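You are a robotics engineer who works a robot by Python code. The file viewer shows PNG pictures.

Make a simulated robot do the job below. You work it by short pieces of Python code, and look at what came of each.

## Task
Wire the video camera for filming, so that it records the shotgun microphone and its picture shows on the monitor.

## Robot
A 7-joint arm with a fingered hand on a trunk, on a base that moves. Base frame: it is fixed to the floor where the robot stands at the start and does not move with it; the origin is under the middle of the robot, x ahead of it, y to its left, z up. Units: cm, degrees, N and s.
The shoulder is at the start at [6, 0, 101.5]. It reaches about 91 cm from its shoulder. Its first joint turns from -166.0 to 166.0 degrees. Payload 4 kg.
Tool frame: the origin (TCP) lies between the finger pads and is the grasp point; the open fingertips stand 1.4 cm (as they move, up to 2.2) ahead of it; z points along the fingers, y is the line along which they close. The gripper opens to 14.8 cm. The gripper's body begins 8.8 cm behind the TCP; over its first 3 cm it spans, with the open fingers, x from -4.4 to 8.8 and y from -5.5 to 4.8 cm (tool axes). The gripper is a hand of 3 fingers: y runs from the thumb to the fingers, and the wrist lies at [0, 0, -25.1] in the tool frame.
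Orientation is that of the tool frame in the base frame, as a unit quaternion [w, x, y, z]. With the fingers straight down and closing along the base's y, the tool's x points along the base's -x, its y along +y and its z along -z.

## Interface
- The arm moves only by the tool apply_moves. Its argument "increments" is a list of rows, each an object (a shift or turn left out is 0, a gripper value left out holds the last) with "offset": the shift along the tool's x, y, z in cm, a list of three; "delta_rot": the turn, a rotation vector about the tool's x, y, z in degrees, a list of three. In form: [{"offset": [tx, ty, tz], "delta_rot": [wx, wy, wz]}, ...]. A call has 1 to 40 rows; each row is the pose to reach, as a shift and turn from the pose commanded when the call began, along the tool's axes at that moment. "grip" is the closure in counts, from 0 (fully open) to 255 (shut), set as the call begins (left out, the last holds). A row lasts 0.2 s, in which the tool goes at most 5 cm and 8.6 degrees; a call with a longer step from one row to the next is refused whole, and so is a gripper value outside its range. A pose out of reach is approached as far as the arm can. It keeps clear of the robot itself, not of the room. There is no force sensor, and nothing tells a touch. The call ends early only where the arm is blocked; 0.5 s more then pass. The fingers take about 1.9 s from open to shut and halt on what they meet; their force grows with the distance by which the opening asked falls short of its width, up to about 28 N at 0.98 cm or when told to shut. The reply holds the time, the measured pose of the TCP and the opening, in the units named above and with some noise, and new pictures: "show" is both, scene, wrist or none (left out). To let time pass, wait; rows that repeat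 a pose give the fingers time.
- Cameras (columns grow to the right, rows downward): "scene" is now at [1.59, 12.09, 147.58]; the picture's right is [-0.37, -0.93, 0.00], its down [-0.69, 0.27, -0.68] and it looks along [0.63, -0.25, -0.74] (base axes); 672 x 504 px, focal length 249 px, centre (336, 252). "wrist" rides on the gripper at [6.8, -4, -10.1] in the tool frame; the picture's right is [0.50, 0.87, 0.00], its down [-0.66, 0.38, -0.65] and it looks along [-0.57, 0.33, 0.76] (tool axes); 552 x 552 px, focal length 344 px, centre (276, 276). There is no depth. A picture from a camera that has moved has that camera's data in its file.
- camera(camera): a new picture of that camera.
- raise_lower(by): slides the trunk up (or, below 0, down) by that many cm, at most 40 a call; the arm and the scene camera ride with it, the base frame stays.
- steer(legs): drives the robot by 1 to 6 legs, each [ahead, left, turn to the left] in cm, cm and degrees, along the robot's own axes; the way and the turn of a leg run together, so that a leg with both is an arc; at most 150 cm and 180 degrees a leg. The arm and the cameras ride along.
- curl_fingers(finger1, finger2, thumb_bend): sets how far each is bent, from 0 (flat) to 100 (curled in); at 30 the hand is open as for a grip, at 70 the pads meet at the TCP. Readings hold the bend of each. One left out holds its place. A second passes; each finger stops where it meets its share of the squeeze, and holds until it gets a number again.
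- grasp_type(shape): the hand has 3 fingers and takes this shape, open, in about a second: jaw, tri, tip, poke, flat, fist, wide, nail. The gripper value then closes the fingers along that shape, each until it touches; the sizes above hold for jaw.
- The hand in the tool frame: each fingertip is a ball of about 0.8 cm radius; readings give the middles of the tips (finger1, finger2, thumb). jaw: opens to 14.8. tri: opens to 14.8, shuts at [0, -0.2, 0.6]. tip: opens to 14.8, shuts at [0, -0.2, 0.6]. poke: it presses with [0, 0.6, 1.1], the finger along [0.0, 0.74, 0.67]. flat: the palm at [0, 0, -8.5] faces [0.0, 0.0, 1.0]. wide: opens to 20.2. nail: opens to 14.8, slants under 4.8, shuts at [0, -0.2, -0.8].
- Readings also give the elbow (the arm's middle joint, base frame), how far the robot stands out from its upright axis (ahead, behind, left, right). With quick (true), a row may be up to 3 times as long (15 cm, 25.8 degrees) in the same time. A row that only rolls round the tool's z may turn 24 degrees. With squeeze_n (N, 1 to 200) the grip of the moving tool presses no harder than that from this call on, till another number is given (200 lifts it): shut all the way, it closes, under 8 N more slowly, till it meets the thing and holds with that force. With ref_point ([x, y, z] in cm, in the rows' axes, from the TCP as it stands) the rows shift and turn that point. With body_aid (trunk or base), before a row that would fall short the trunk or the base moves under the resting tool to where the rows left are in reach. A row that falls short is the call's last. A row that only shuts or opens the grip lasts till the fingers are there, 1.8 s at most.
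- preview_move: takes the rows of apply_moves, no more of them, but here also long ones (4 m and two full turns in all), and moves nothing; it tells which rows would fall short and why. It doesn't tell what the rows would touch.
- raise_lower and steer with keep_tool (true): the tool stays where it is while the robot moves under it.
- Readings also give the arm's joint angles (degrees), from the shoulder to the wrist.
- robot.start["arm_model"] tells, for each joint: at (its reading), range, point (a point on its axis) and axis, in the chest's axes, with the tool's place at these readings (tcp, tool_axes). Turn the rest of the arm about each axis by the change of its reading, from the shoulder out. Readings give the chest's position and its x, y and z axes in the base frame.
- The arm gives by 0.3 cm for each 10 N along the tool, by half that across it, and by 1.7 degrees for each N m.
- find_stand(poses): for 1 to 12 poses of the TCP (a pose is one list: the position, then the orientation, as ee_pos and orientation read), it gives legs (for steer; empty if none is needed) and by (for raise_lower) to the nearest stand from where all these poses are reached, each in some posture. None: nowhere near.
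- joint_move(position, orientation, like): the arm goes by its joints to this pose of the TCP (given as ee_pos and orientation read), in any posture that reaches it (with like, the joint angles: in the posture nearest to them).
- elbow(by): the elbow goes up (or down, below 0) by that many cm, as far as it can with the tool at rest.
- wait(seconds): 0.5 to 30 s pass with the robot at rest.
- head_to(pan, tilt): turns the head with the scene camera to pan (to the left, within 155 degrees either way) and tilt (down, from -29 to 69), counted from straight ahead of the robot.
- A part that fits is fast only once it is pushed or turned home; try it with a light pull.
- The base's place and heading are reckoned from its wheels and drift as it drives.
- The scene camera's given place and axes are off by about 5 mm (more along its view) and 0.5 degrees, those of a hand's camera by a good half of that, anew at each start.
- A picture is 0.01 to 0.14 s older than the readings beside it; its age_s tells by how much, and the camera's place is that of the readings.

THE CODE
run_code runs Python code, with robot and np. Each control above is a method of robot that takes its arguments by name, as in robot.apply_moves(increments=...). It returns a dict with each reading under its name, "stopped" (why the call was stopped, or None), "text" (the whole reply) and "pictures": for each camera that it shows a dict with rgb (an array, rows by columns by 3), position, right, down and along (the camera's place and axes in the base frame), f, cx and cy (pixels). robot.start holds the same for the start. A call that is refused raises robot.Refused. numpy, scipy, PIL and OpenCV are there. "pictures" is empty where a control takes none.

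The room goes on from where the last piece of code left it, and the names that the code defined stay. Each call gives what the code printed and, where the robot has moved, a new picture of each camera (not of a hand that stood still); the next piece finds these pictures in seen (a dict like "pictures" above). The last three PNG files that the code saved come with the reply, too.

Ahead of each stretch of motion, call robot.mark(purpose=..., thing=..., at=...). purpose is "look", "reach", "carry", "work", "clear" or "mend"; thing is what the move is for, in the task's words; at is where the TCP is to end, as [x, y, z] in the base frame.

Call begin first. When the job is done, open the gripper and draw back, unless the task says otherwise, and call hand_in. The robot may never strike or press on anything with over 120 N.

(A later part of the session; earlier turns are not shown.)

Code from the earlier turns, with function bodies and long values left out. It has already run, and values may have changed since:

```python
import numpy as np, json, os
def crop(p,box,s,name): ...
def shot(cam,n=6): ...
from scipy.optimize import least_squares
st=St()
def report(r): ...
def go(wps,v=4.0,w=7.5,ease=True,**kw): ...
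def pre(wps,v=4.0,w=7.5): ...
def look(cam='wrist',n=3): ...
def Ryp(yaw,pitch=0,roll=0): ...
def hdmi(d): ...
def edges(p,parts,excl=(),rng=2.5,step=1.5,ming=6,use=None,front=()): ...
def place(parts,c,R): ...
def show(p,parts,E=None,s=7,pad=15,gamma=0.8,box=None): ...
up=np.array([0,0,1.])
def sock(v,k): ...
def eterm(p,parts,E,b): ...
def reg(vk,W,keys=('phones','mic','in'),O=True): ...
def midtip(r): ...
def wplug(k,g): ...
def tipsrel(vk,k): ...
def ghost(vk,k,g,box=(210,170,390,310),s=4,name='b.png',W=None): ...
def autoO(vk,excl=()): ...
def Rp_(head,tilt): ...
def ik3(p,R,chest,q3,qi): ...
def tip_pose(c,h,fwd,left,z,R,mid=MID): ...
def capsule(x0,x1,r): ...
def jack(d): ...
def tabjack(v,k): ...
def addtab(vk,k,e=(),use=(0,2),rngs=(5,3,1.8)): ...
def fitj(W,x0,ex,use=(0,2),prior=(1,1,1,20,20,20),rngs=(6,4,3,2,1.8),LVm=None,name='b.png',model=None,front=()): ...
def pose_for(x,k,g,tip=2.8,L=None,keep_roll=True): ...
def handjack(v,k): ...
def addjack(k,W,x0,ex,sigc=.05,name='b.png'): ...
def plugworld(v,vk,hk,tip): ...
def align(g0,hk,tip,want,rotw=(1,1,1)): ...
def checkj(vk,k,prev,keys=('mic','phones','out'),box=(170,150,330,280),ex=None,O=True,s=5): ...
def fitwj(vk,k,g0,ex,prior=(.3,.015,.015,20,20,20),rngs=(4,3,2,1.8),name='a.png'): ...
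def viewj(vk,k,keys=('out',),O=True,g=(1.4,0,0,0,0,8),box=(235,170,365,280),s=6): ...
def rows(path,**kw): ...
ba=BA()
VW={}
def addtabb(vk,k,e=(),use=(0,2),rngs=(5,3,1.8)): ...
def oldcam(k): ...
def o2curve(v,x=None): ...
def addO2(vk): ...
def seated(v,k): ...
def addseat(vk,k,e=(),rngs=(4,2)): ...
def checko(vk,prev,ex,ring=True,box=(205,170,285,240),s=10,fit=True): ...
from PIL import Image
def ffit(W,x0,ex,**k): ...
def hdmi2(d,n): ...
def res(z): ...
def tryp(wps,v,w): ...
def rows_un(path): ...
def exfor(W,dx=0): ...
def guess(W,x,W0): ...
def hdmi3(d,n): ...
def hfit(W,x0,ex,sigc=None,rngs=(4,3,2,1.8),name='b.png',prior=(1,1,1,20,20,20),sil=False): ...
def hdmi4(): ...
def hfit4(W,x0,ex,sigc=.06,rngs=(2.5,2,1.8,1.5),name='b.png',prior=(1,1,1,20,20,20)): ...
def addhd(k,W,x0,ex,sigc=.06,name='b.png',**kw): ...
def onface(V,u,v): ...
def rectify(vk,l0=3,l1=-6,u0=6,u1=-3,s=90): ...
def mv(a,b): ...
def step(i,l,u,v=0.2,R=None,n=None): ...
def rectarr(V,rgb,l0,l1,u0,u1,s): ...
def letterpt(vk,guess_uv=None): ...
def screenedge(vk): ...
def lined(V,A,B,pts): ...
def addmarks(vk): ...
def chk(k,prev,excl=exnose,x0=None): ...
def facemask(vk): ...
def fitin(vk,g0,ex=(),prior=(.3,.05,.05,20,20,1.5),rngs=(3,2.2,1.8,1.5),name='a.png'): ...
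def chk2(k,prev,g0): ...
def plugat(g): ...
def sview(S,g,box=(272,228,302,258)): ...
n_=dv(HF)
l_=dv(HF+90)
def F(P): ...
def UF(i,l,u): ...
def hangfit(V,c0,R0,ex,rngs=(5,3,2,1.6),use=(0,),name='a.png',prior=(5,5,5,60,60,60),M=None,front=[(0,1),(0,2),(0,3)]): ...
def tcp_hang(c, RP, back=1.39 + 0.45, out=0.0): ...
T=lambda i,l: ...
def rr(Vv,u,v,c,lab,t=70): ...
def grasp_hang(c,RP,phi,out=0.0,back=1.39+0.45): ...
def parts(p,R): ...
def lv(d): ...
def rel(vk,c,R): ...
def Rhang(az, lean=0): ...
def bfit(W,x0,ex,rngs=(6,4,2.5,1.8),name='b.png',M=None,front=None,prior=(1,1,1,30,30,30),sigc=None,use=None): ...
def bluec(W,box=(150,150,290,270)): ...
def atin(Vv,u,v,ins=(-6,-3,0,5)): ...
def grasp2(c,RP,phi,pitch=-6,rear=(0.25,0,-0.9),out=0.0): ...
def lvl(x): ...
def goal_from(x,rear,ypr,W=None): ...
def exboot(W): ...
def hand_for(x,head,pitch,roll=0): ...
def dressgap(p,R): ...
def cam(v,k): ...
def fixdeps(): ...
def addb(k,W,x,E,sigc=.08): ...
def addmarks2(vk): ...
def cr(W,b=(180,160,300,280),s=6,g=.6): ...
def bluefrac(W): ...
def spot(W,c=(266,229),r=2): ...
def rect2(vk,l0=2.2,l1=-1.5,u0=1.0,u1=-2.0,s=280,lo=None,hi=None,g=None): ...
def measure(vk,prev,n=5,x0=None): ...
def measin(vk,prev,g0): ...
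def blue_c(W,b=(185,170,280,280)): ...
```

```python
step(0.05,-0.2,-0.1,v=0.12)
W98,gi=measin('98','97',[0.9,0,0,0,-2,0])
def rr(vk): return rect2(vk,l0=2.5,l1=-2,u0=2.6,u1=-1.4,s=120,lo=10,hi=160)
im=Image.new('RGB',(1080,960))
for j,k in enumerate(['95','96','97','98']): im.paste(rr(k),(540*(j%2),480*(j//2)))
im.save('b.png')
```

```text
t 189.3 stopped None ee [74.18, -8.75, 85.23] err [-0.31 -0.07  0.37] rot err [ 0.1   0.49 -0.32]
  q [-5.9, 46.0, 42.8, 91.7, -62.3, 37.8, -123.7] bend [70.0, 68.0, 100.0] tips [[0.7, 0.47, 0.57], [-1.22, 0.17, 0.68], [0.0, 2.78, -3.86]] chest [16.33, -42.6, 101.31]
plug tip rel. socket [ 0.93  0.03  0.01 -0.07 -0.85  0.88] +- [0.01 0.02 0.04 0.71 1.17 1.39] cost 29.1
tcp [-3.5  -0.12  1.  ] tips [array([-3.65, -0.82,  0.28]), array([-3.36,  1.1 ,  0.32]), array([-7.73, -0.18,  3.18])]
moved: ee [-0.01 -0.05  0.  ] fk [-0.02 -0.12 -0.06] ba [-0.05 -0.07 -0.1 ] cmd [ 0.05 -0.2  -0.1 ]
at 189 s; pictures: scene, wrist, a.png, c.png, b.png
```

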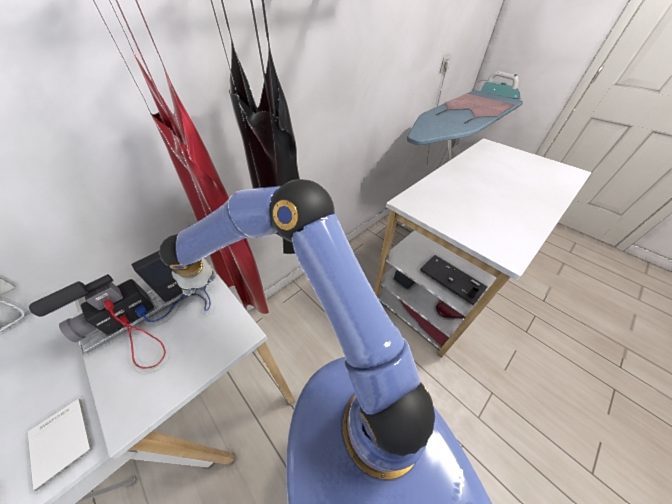

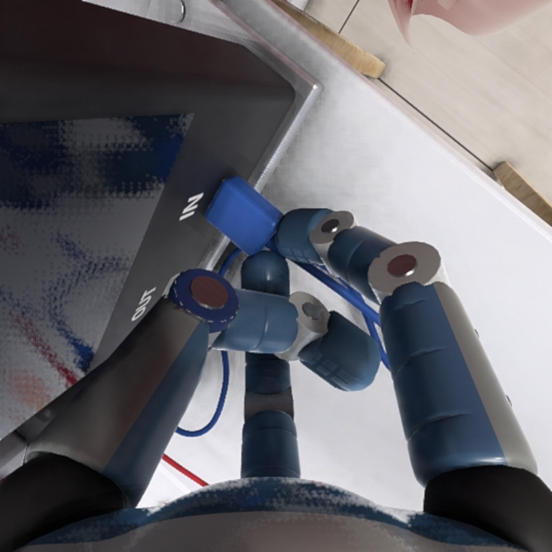

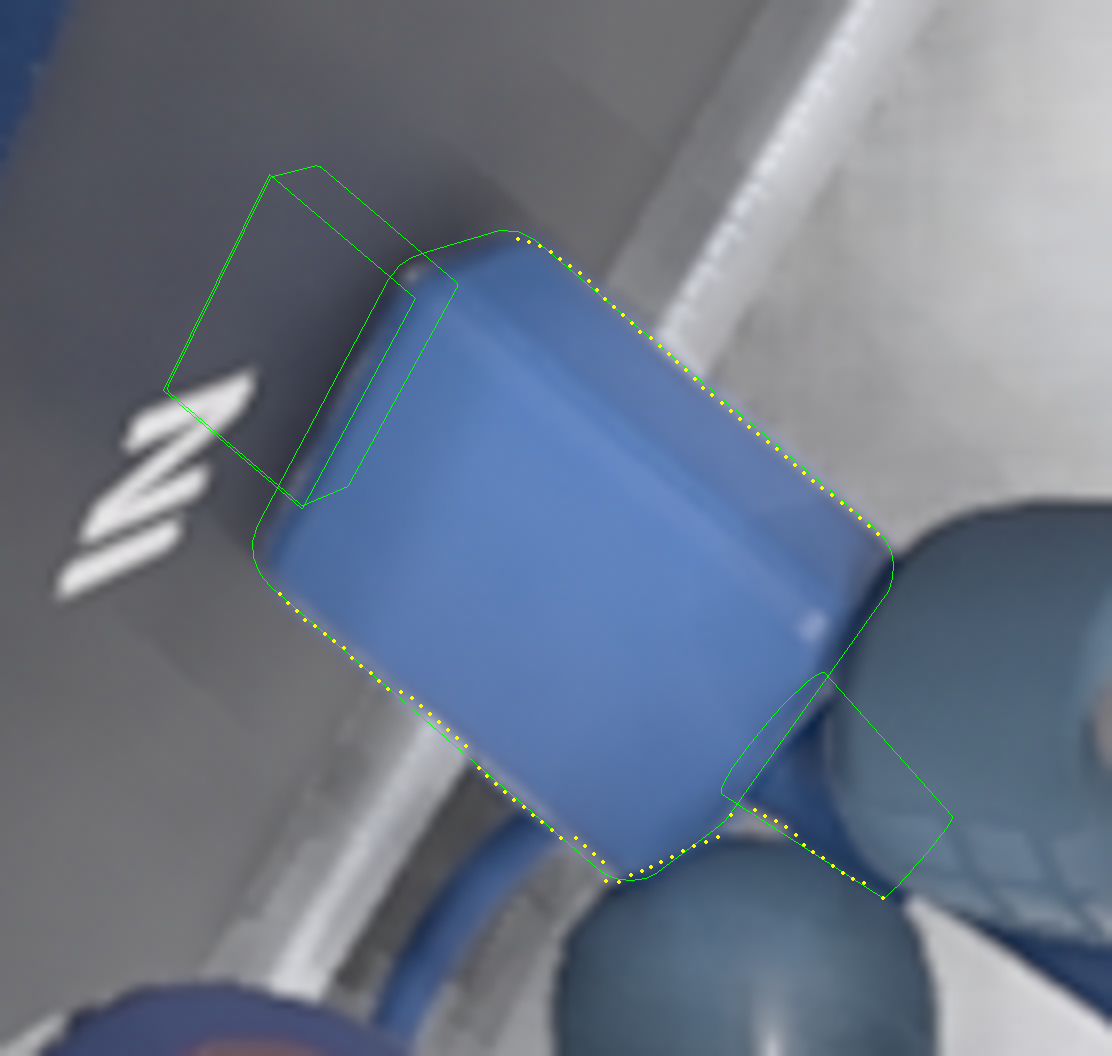

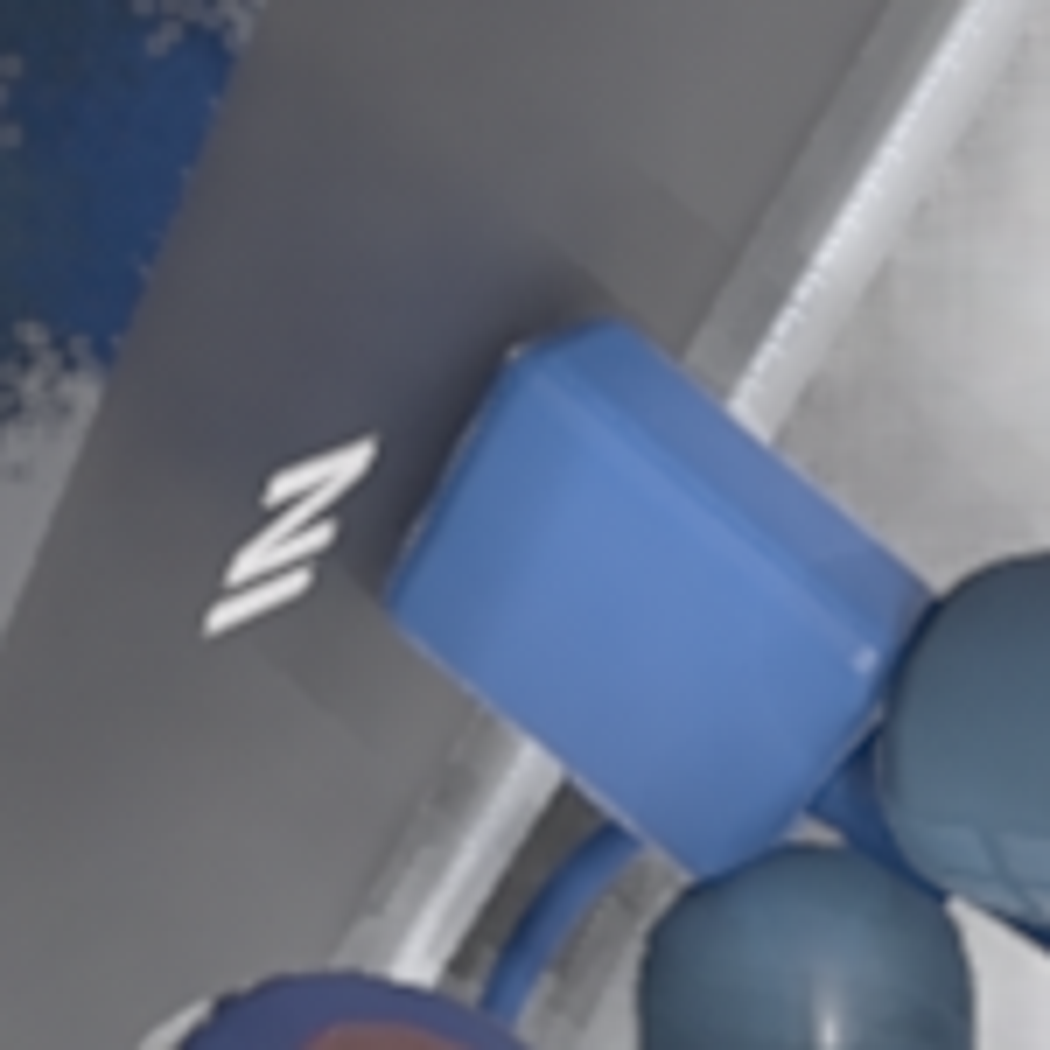

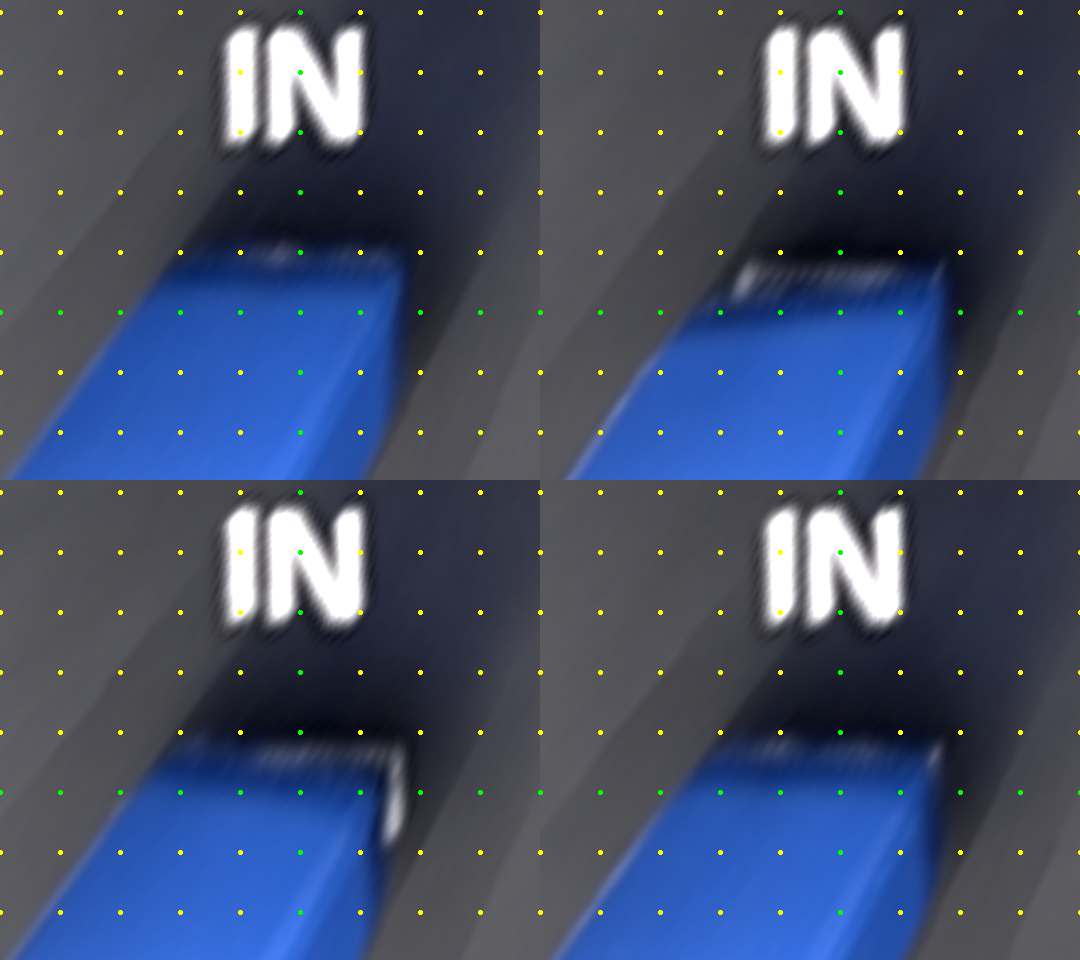

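```python
robot.mark(purpose='clear',thing='blue video cable plug in the monitor IN socket',at=[float(a) for a in st.p-4*n_+7*up])
step(-0.33,0.05,0.0,v=0.3)
r=robot.curl_fingers(finger1=59,finger2=59);report(r)
W99,gi=measin('99','98',[0.9,0,0,0,-1,0])
im=Image.new('RGB',(1080,480))
for j,k in enumerate(['98','99']): im.paste(rr(k),(540*(j%2),480*(j//2)))
im.save('b.png')
```

```text
t 190.0 stopped None ee [74.11, -8.92, 85.13] err [-0.06 -0.17  0.27] rot err [ 0.06  0.39 -0.41]
  q [-5.9, 45.8, 42.6, 92.2, -62.6, 37.4, -123.3] bend [70.0, 68.0, 100.0] tips [[0.68, 0.31, 0.59], [-1.17, 0.09, 0.58], [-0.04, 2.82, -3.86]] chest [16.36, -42.58, 101.3]
t 191.2 stopped None ee [74.44, -8.72, 85.09] err [0.27 0.03 0.23] rot err [ 0.22  0.08 -0.14]
  q [-6.1, 46.0, 42.4, 91.8, -63.0, 37.1, -123.2] bend [59.0, 59.0, 99.0] tips [[2.34, 1.45, 0.62], [-2.51, 1.43, 0.6], [-0.04, 2.82, -3.86]] chest [16.22, -42.5, 101.24]
plug tip rel. socket [ 0.88 -0.01  0.09 -1.88  3.12  1.37] +- [0.01 0.02 0.04 0.56 0.93 1.31] cost 24.3
tcp [-3.2  -0.14  0.89] tips [array([-4.17, -2.48, -0.34]), array([-4.23,  2.37, -0.28]), array([-7.48, -0.18,  3.02])]
moved: ee [ 0.25 -0.07 -0.14] fk [ 0.15  0.14 -0.12] ba [ 0.3  -0.02 -0.11] cmd [-0.33  0.05  0.  ]
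at 191 s; pictures: scene, wrist, a.png, c.png, b.png
```

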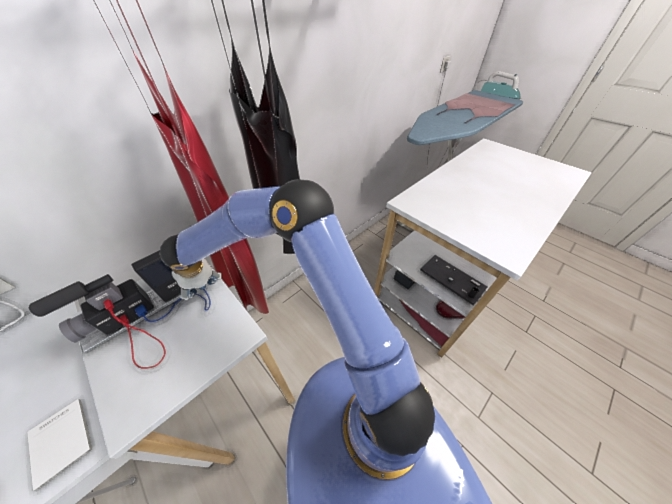

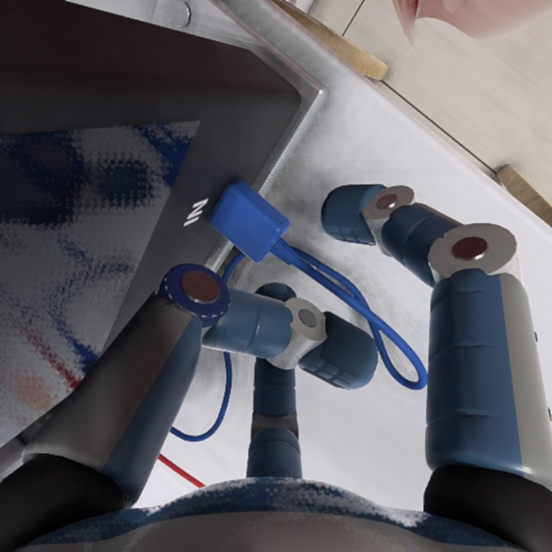

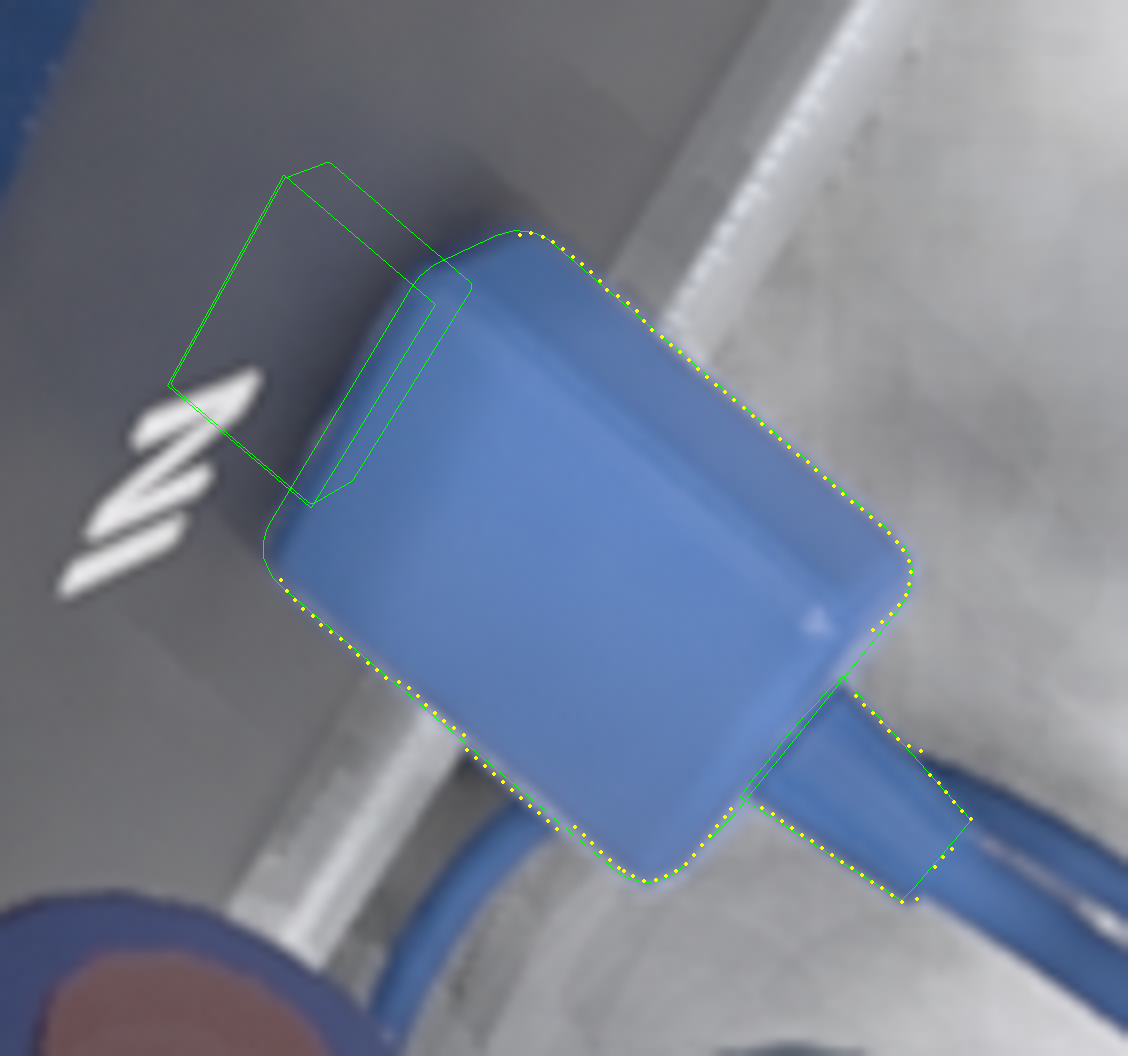

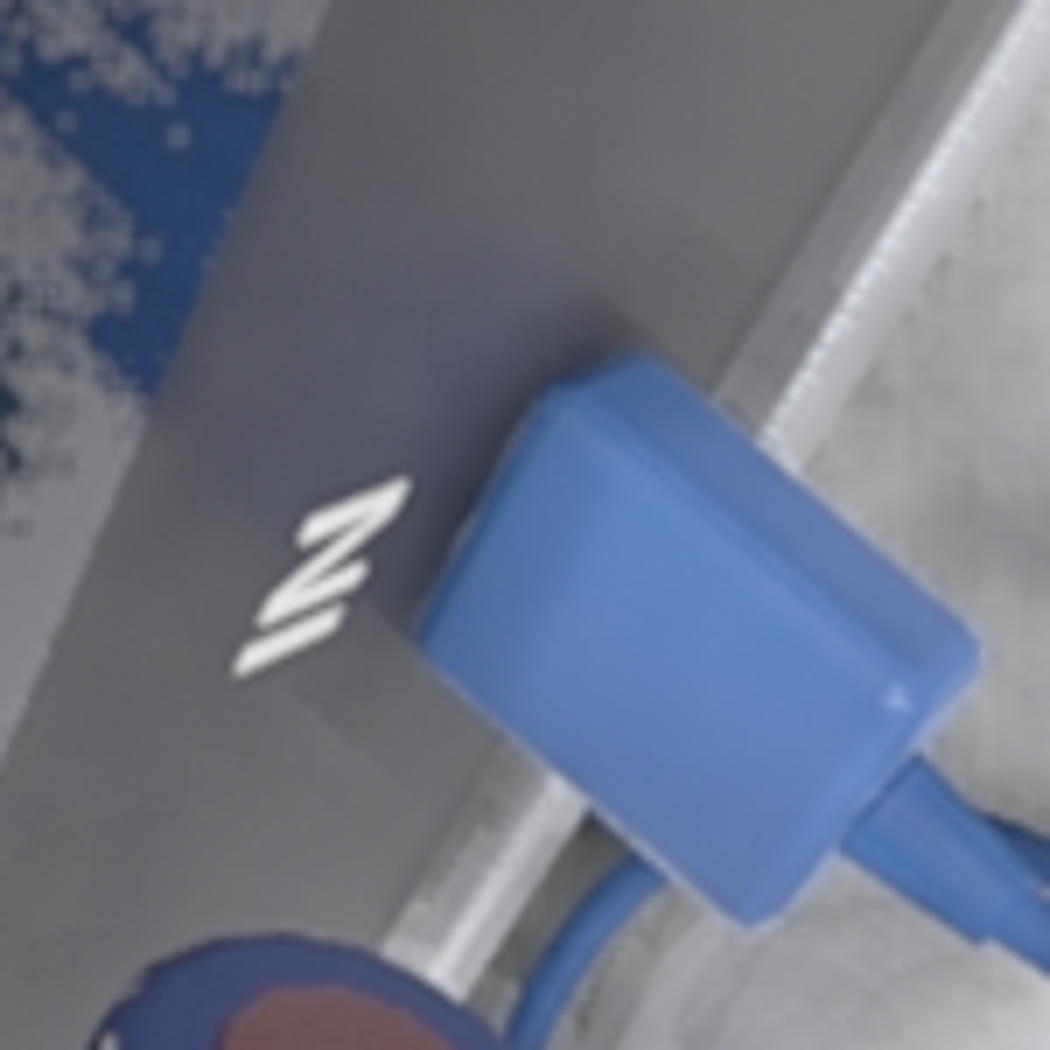

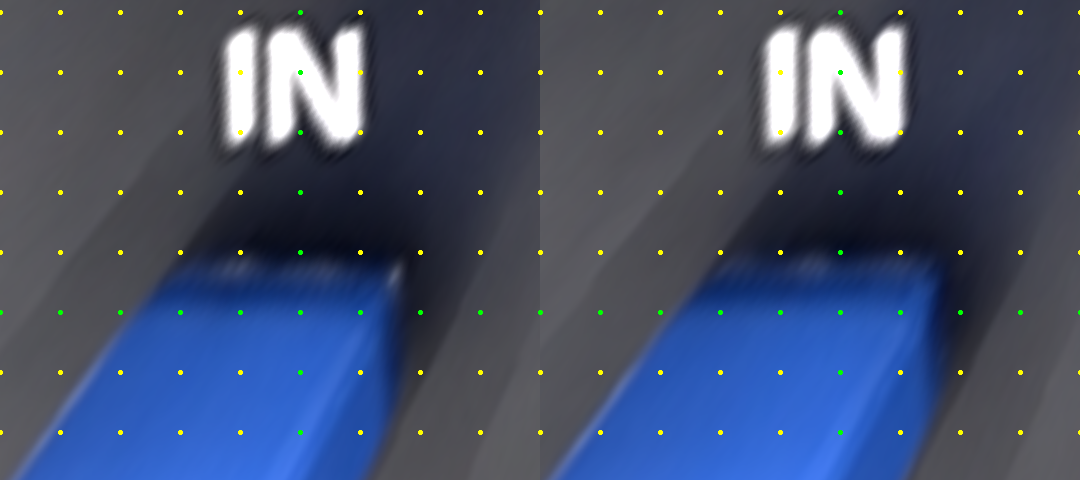

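```python
pE=UF(-19,5,11)
robot.mark(purpose='clear',thing='wired camera and monitor',at=[float(a) for a in pE])
w1=[(st.p-1.0*n_+1.8*up,st.R),(UF(-10.5,2.5,6.0),st.R)]
pre(w1+[(pE,st.R)],v=3)
go(w1,v=2.5)
shot('wrist',1);W100=look('wrist',6)
Image.fromarray((255*(np.asarray(W100['rgb'],float)/255).clip(0,1)**.7).astype('uint8')).resize((1104,1104),Image.BICUBIC).save('a.png')
```

```text
every row is in reach
fingertips at the last pose, as now bent (base frame): [[58.2, -12.4, 94.3], [56.2, -7.9, 94.3], [54.2, -11.5, 97.6]]
t 192.6 stopped None ee [67.08, -8.79, 90.58] err [0.32 0.21 0.32] rot err [ 0.26  0.09 -0.29]
  q [-4.0, 32.5, 47.4, 104.4, -57.8, 37.9, -118.4] bend [59.0, 59.0, 99.0] tips [[2.34, 1.45, 0.62], [-2.51, 1.43, 0.6], [-0.04, 2.82, -3.86]] chest [16.21, -42.5, 101.24]
at 193 s; pictures: scene, wrist, a.png
```

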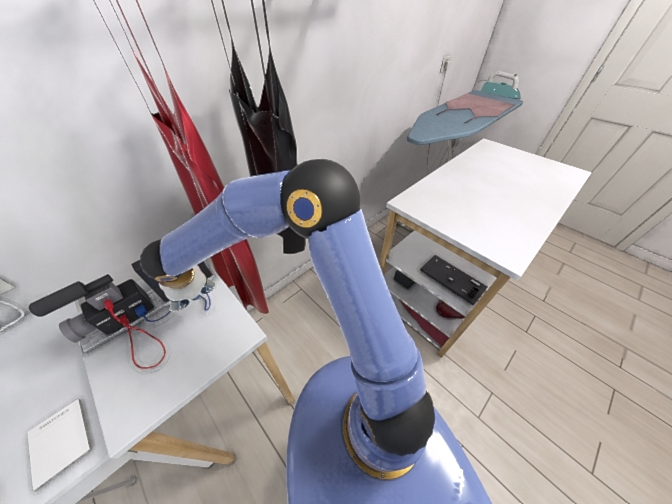

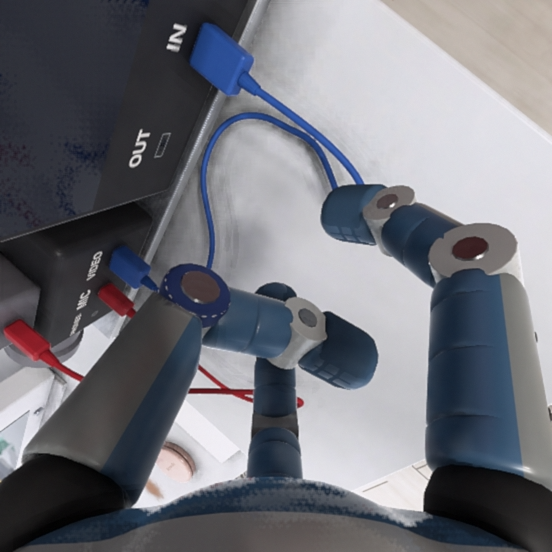

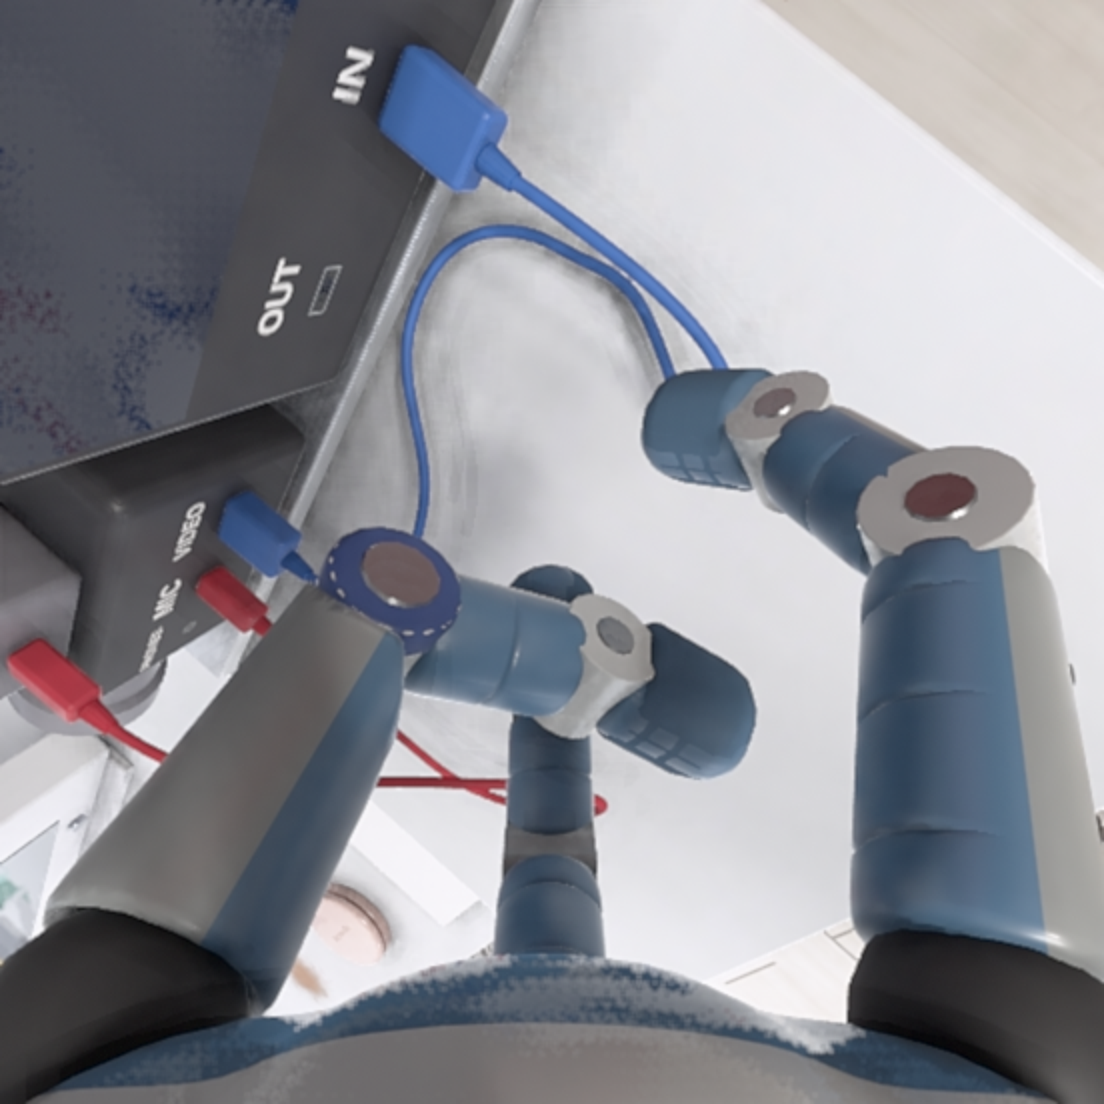

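```python
reg('100',W100,('mout',));fixdeps();ba.solve(2)
W=look('wrist',10)
def cz(W,c,h=32,s=8,g=.6): return cr(W,(max(0,c[0]-h),c[1]-h,max(0,c[0]-h)+2*h,c[1]+h),s,g)
im=Image.new('RGB',(1024,1024))
for j,c in enumerate([(212,55),(125,265),(110,298),(30,340)]): im.paste(cz(W,c),(512*(j%2),512*(j//2)))
im.save('a.png');print(ba.v['sv'],ba.v['sm'])
```

```text
  mout [163.96 145.89] [37.4 -1.5 -0.5]
[ 0.88 -0.01  0.03  2.19  0.34 -1.2 ] [ 1.4   0.   -0.   -0.32  0.14  6.31]
at 193 s; pictures: a.png
```

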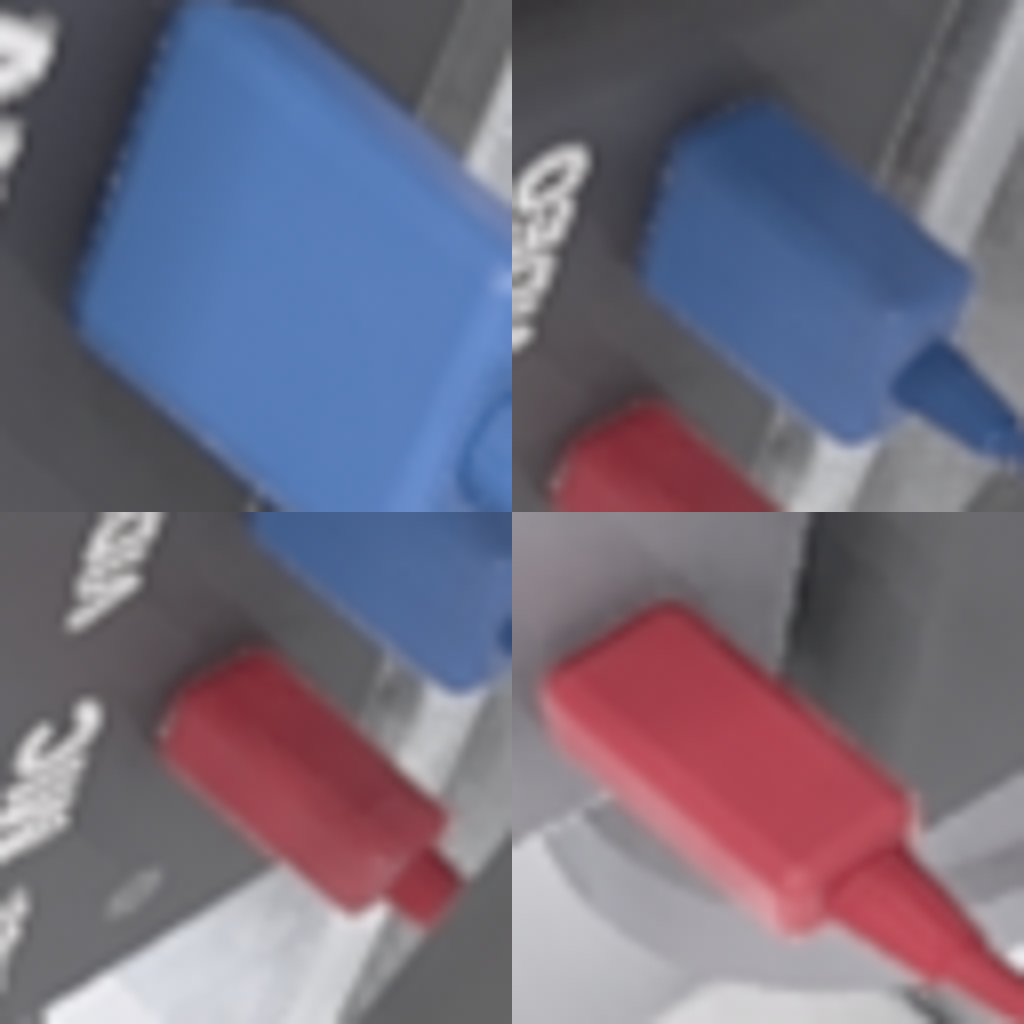

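```python
VW['100']=W;V=cam(ba.v,'100');Rf_=Ryp(ba.v['h'][0])
ims=[]
for k,M,t,d0,r0 in(('in',hdmi(ba.v['D']),2.3,.9,0),('video',hdmi(ba.v['D']),2.3,.9,0),('mic',jack(ba.v['J']),2.8,1.4,6),('out',jack(ba.v['J']),2.8,1.4,0)):
    def mk(g):
        Rp=Rf_@Ryp(*g[3:]);return place(M,sock(ba.v,k)+Rf_@np.array([0,g[1],g[2]])+Rp@[g[0]-t,0,0],Rp)
    g0=np.array([d0,0,0,0,0,r0],float);x=g0.copy()
    for rng in(4,3,2):
        E=edges(V,mk(x),(),rng=rng,use=(0,),front=[(0,1)])
        s=least_squares(lambda g:np.r_[eterm(V,mk(g),E,ba.v['eb'][0]),(g-g0)/[1,.06,.06,3,3,20]],x,max_nfev=20);x=s.x
    print(k,'full',d0,'fit',x,round(s.cost,1))
    ims.append(show(V,mk(x),E,s=8,gamma=.6,pad=10).resize((560,560)))
im=Image.new('RGB',(1120,1120))
for j,a in enumerate(ims): im.paste(a,(560*(j%2),560*(j//2)))
im.save('a.png')
```

```text
in full 0.9 fit [ 0.86 -0.    0.08 -0.96  0.4  -4.54] 19.7
video full 0.9 fit [ 0.86  0.04 -0.03  3.71 -0.8  -0.53] 18.8
mic full 1.4 fit [ 1.41  0.   -0.03 -0.7   1.49  4.36] 16.6
out full 1.4 fit [ 1.31 -0.   -0.08  3.05  0.85 -8.28] 29.8
at 193 s; pictures: a.png
```

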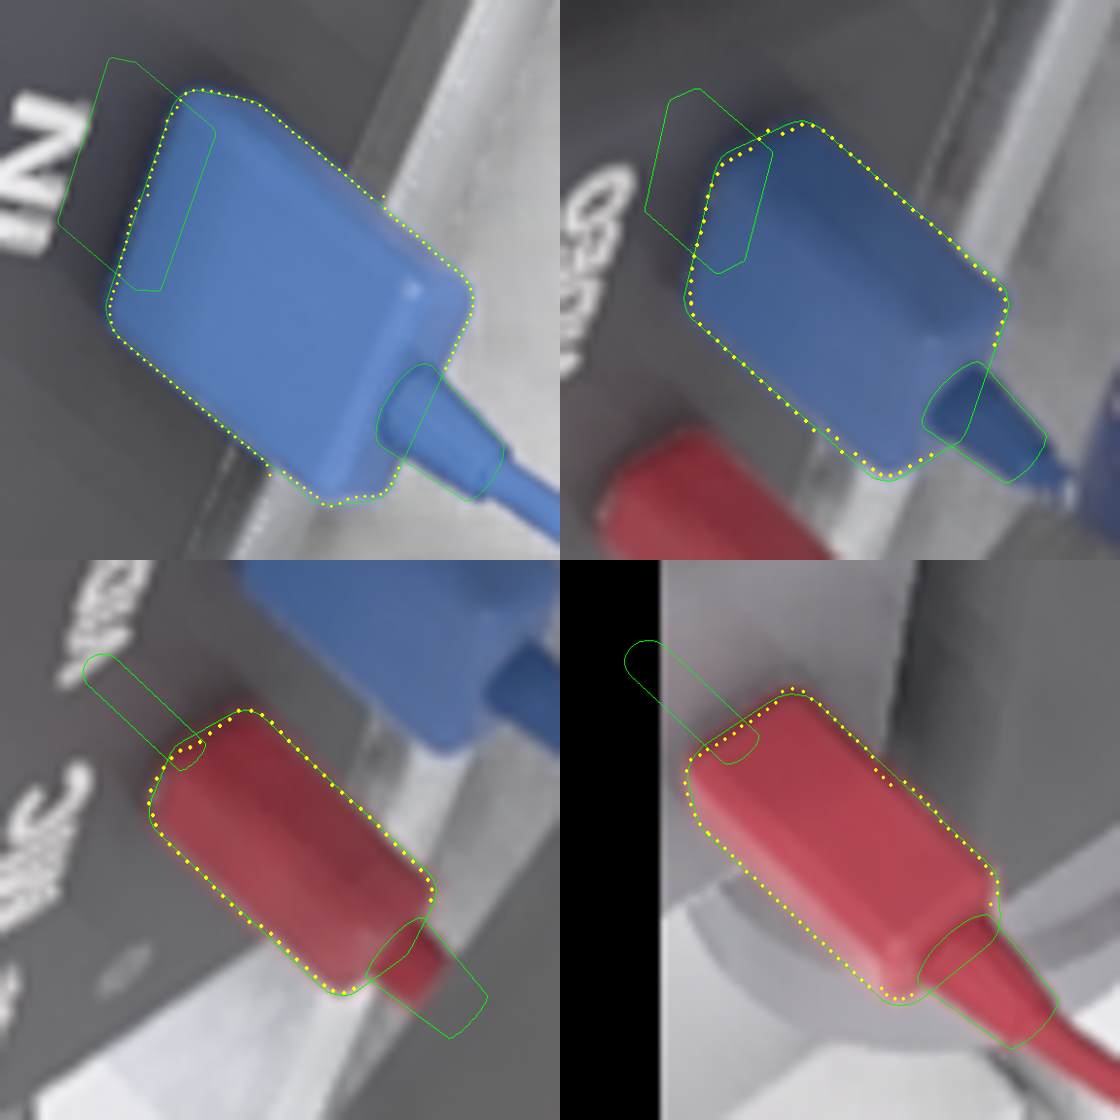

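```python
pE=UF(-22,0,15)
robot.mark(purpose='clear',thing='wired camera and monitor',at=[float(a) for a in pE])
pre([(pE,st.R)],v=2.2)
go([(pE,st.R)],v=2.2,grip=0)
S=shot('scene',6);Wf=shot('wrist',4)
crop(S,(20,220,280,400),5,'a.png')
Image.fromarray((255*(np.asarray(Wf['rgb'],float)/255).clip(0,1)**.7).astype('uint8')).resize((1104,1104),Image.BICUBIC).save('b.png');print(st.r['text'][:600])
```

```text
every row is in reach
fingertips at the last pose, as now bent (base frame): [[57.2, -18.1, 98.3], [55.3, -13.6, 98.3], [53.3, -17.2, 101.6]]
t 194.6 stopped None ee [57.12, -15.52, 99.51] err [0.1  0.09 0.25] rot err [ 0.29 -0.07 -0.3 ]
  q [32.7, -1.6, 74.3, 121.4, -12.9, 33.5, -151.3] bend [30.0, 30.0, 31.0] tips [[7.14, 4.05, 0.64], [-7.12, 4.02, 0.59], [0.04, -8.24, 0.59]] chest [16.41, -42.49, 101.59]
time: 194.6
ee_pos: [57.12, -15.52, 99.51]
orientation: [-0.2, 0.809, -0.538, 0.13]
gripper_width: 14.68
shape: jaw
bend: [30.0, 30.0, 31.0]
fingertips: [[7.14, 4.05, 0.64], [-7.12, 4.02, 0.59], [0.04, -8.24, 0.59]]
joint angles: [32.7, -1.6, 74.3, 121.4, -12.9, 33.5, -151.3]
elbow: [24.02, -39.77, 135.37]
joints allow a turn about the tool's z of: [190.0, -20.0]
trunk travel left (down, up): [-45.0, 14.0]
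robot x, y, heading: [16.26, -42.7, 0.2]
stands out: [49.2, 32.9, 33.5, 28.4]
chest position: [16.41, -42.49, 101.59]
chest axes: [[1.0, 0.0059, 0.0003], [-0.0059, 1.0, -0.0002], [-0.0003, 0
at 195 s; pictures: scene, wrist, a.png, b.png
```

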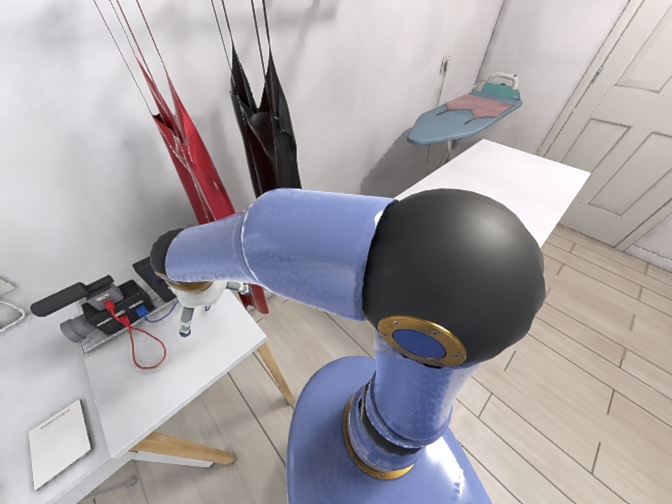

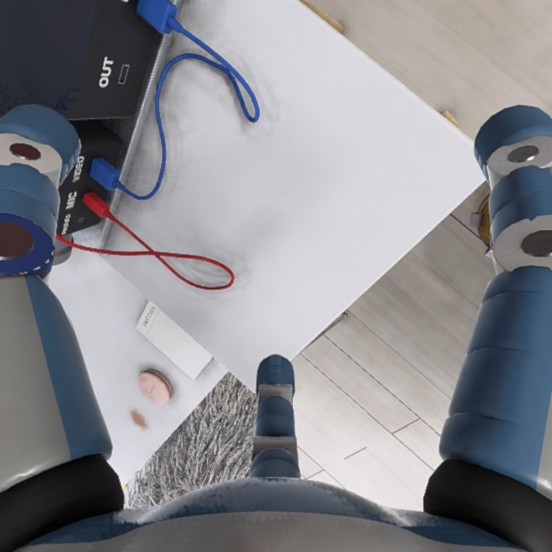

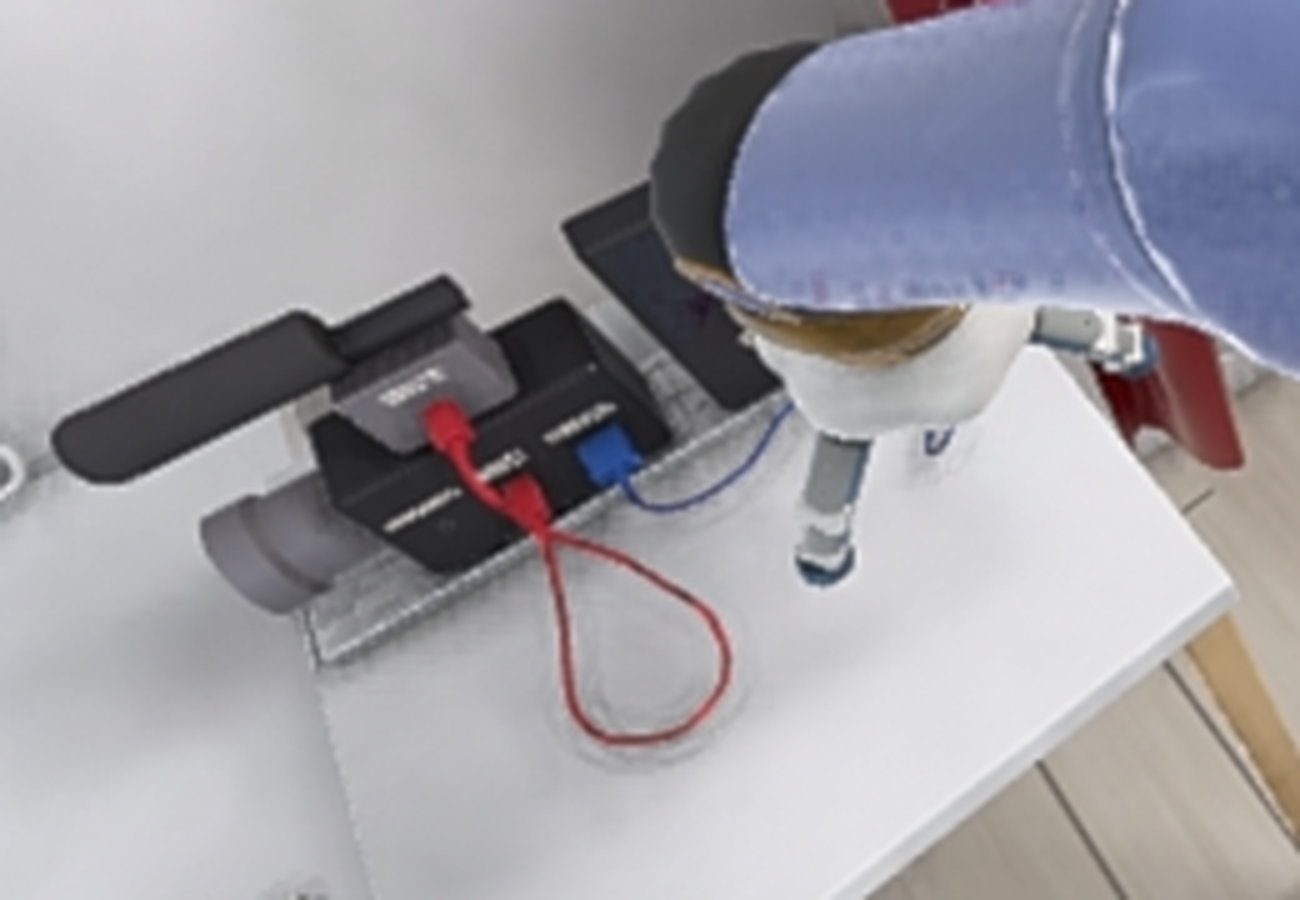

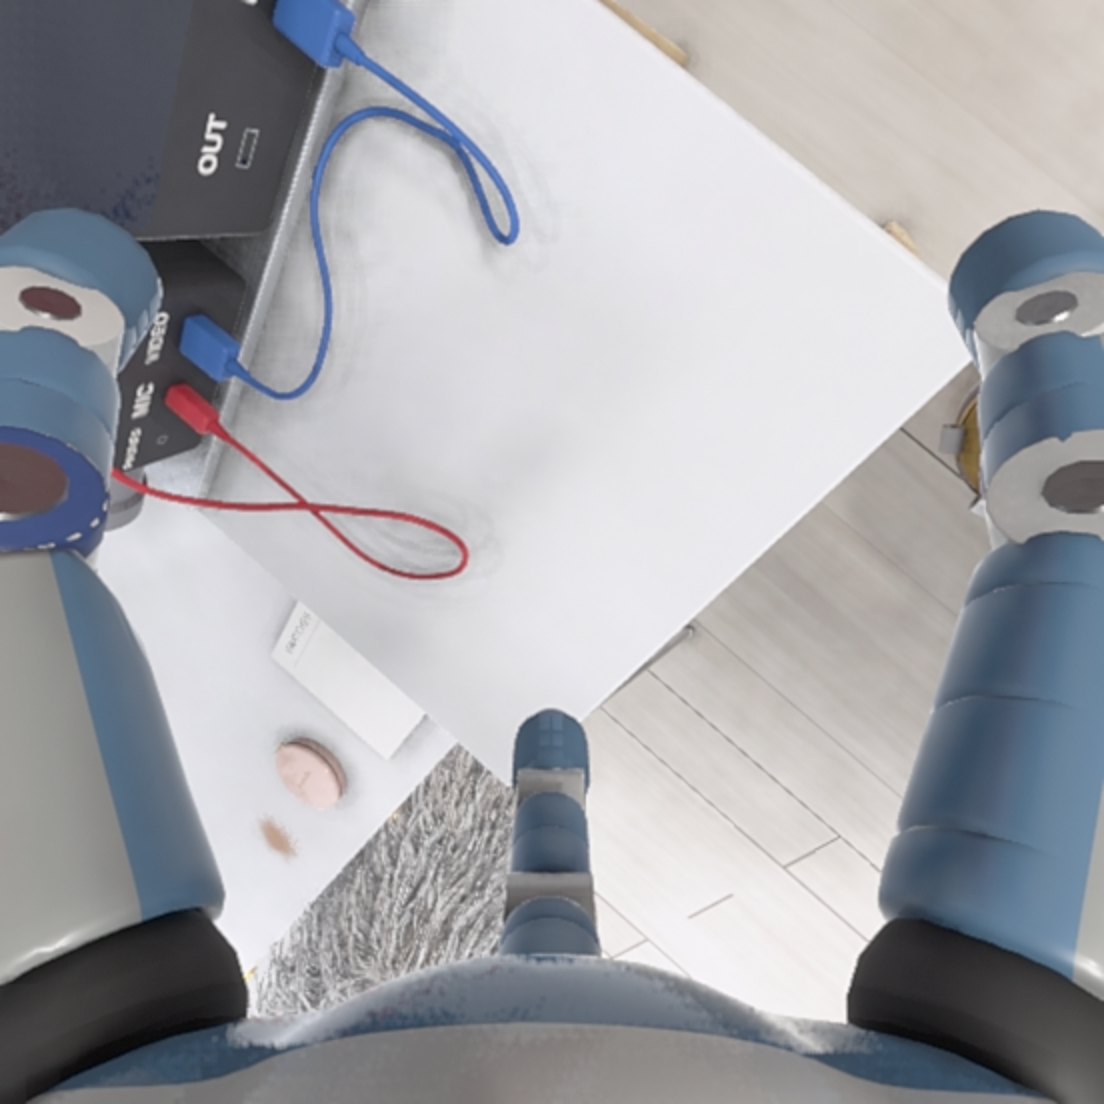

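Request:
hand_in()

```text
Handed in.
```

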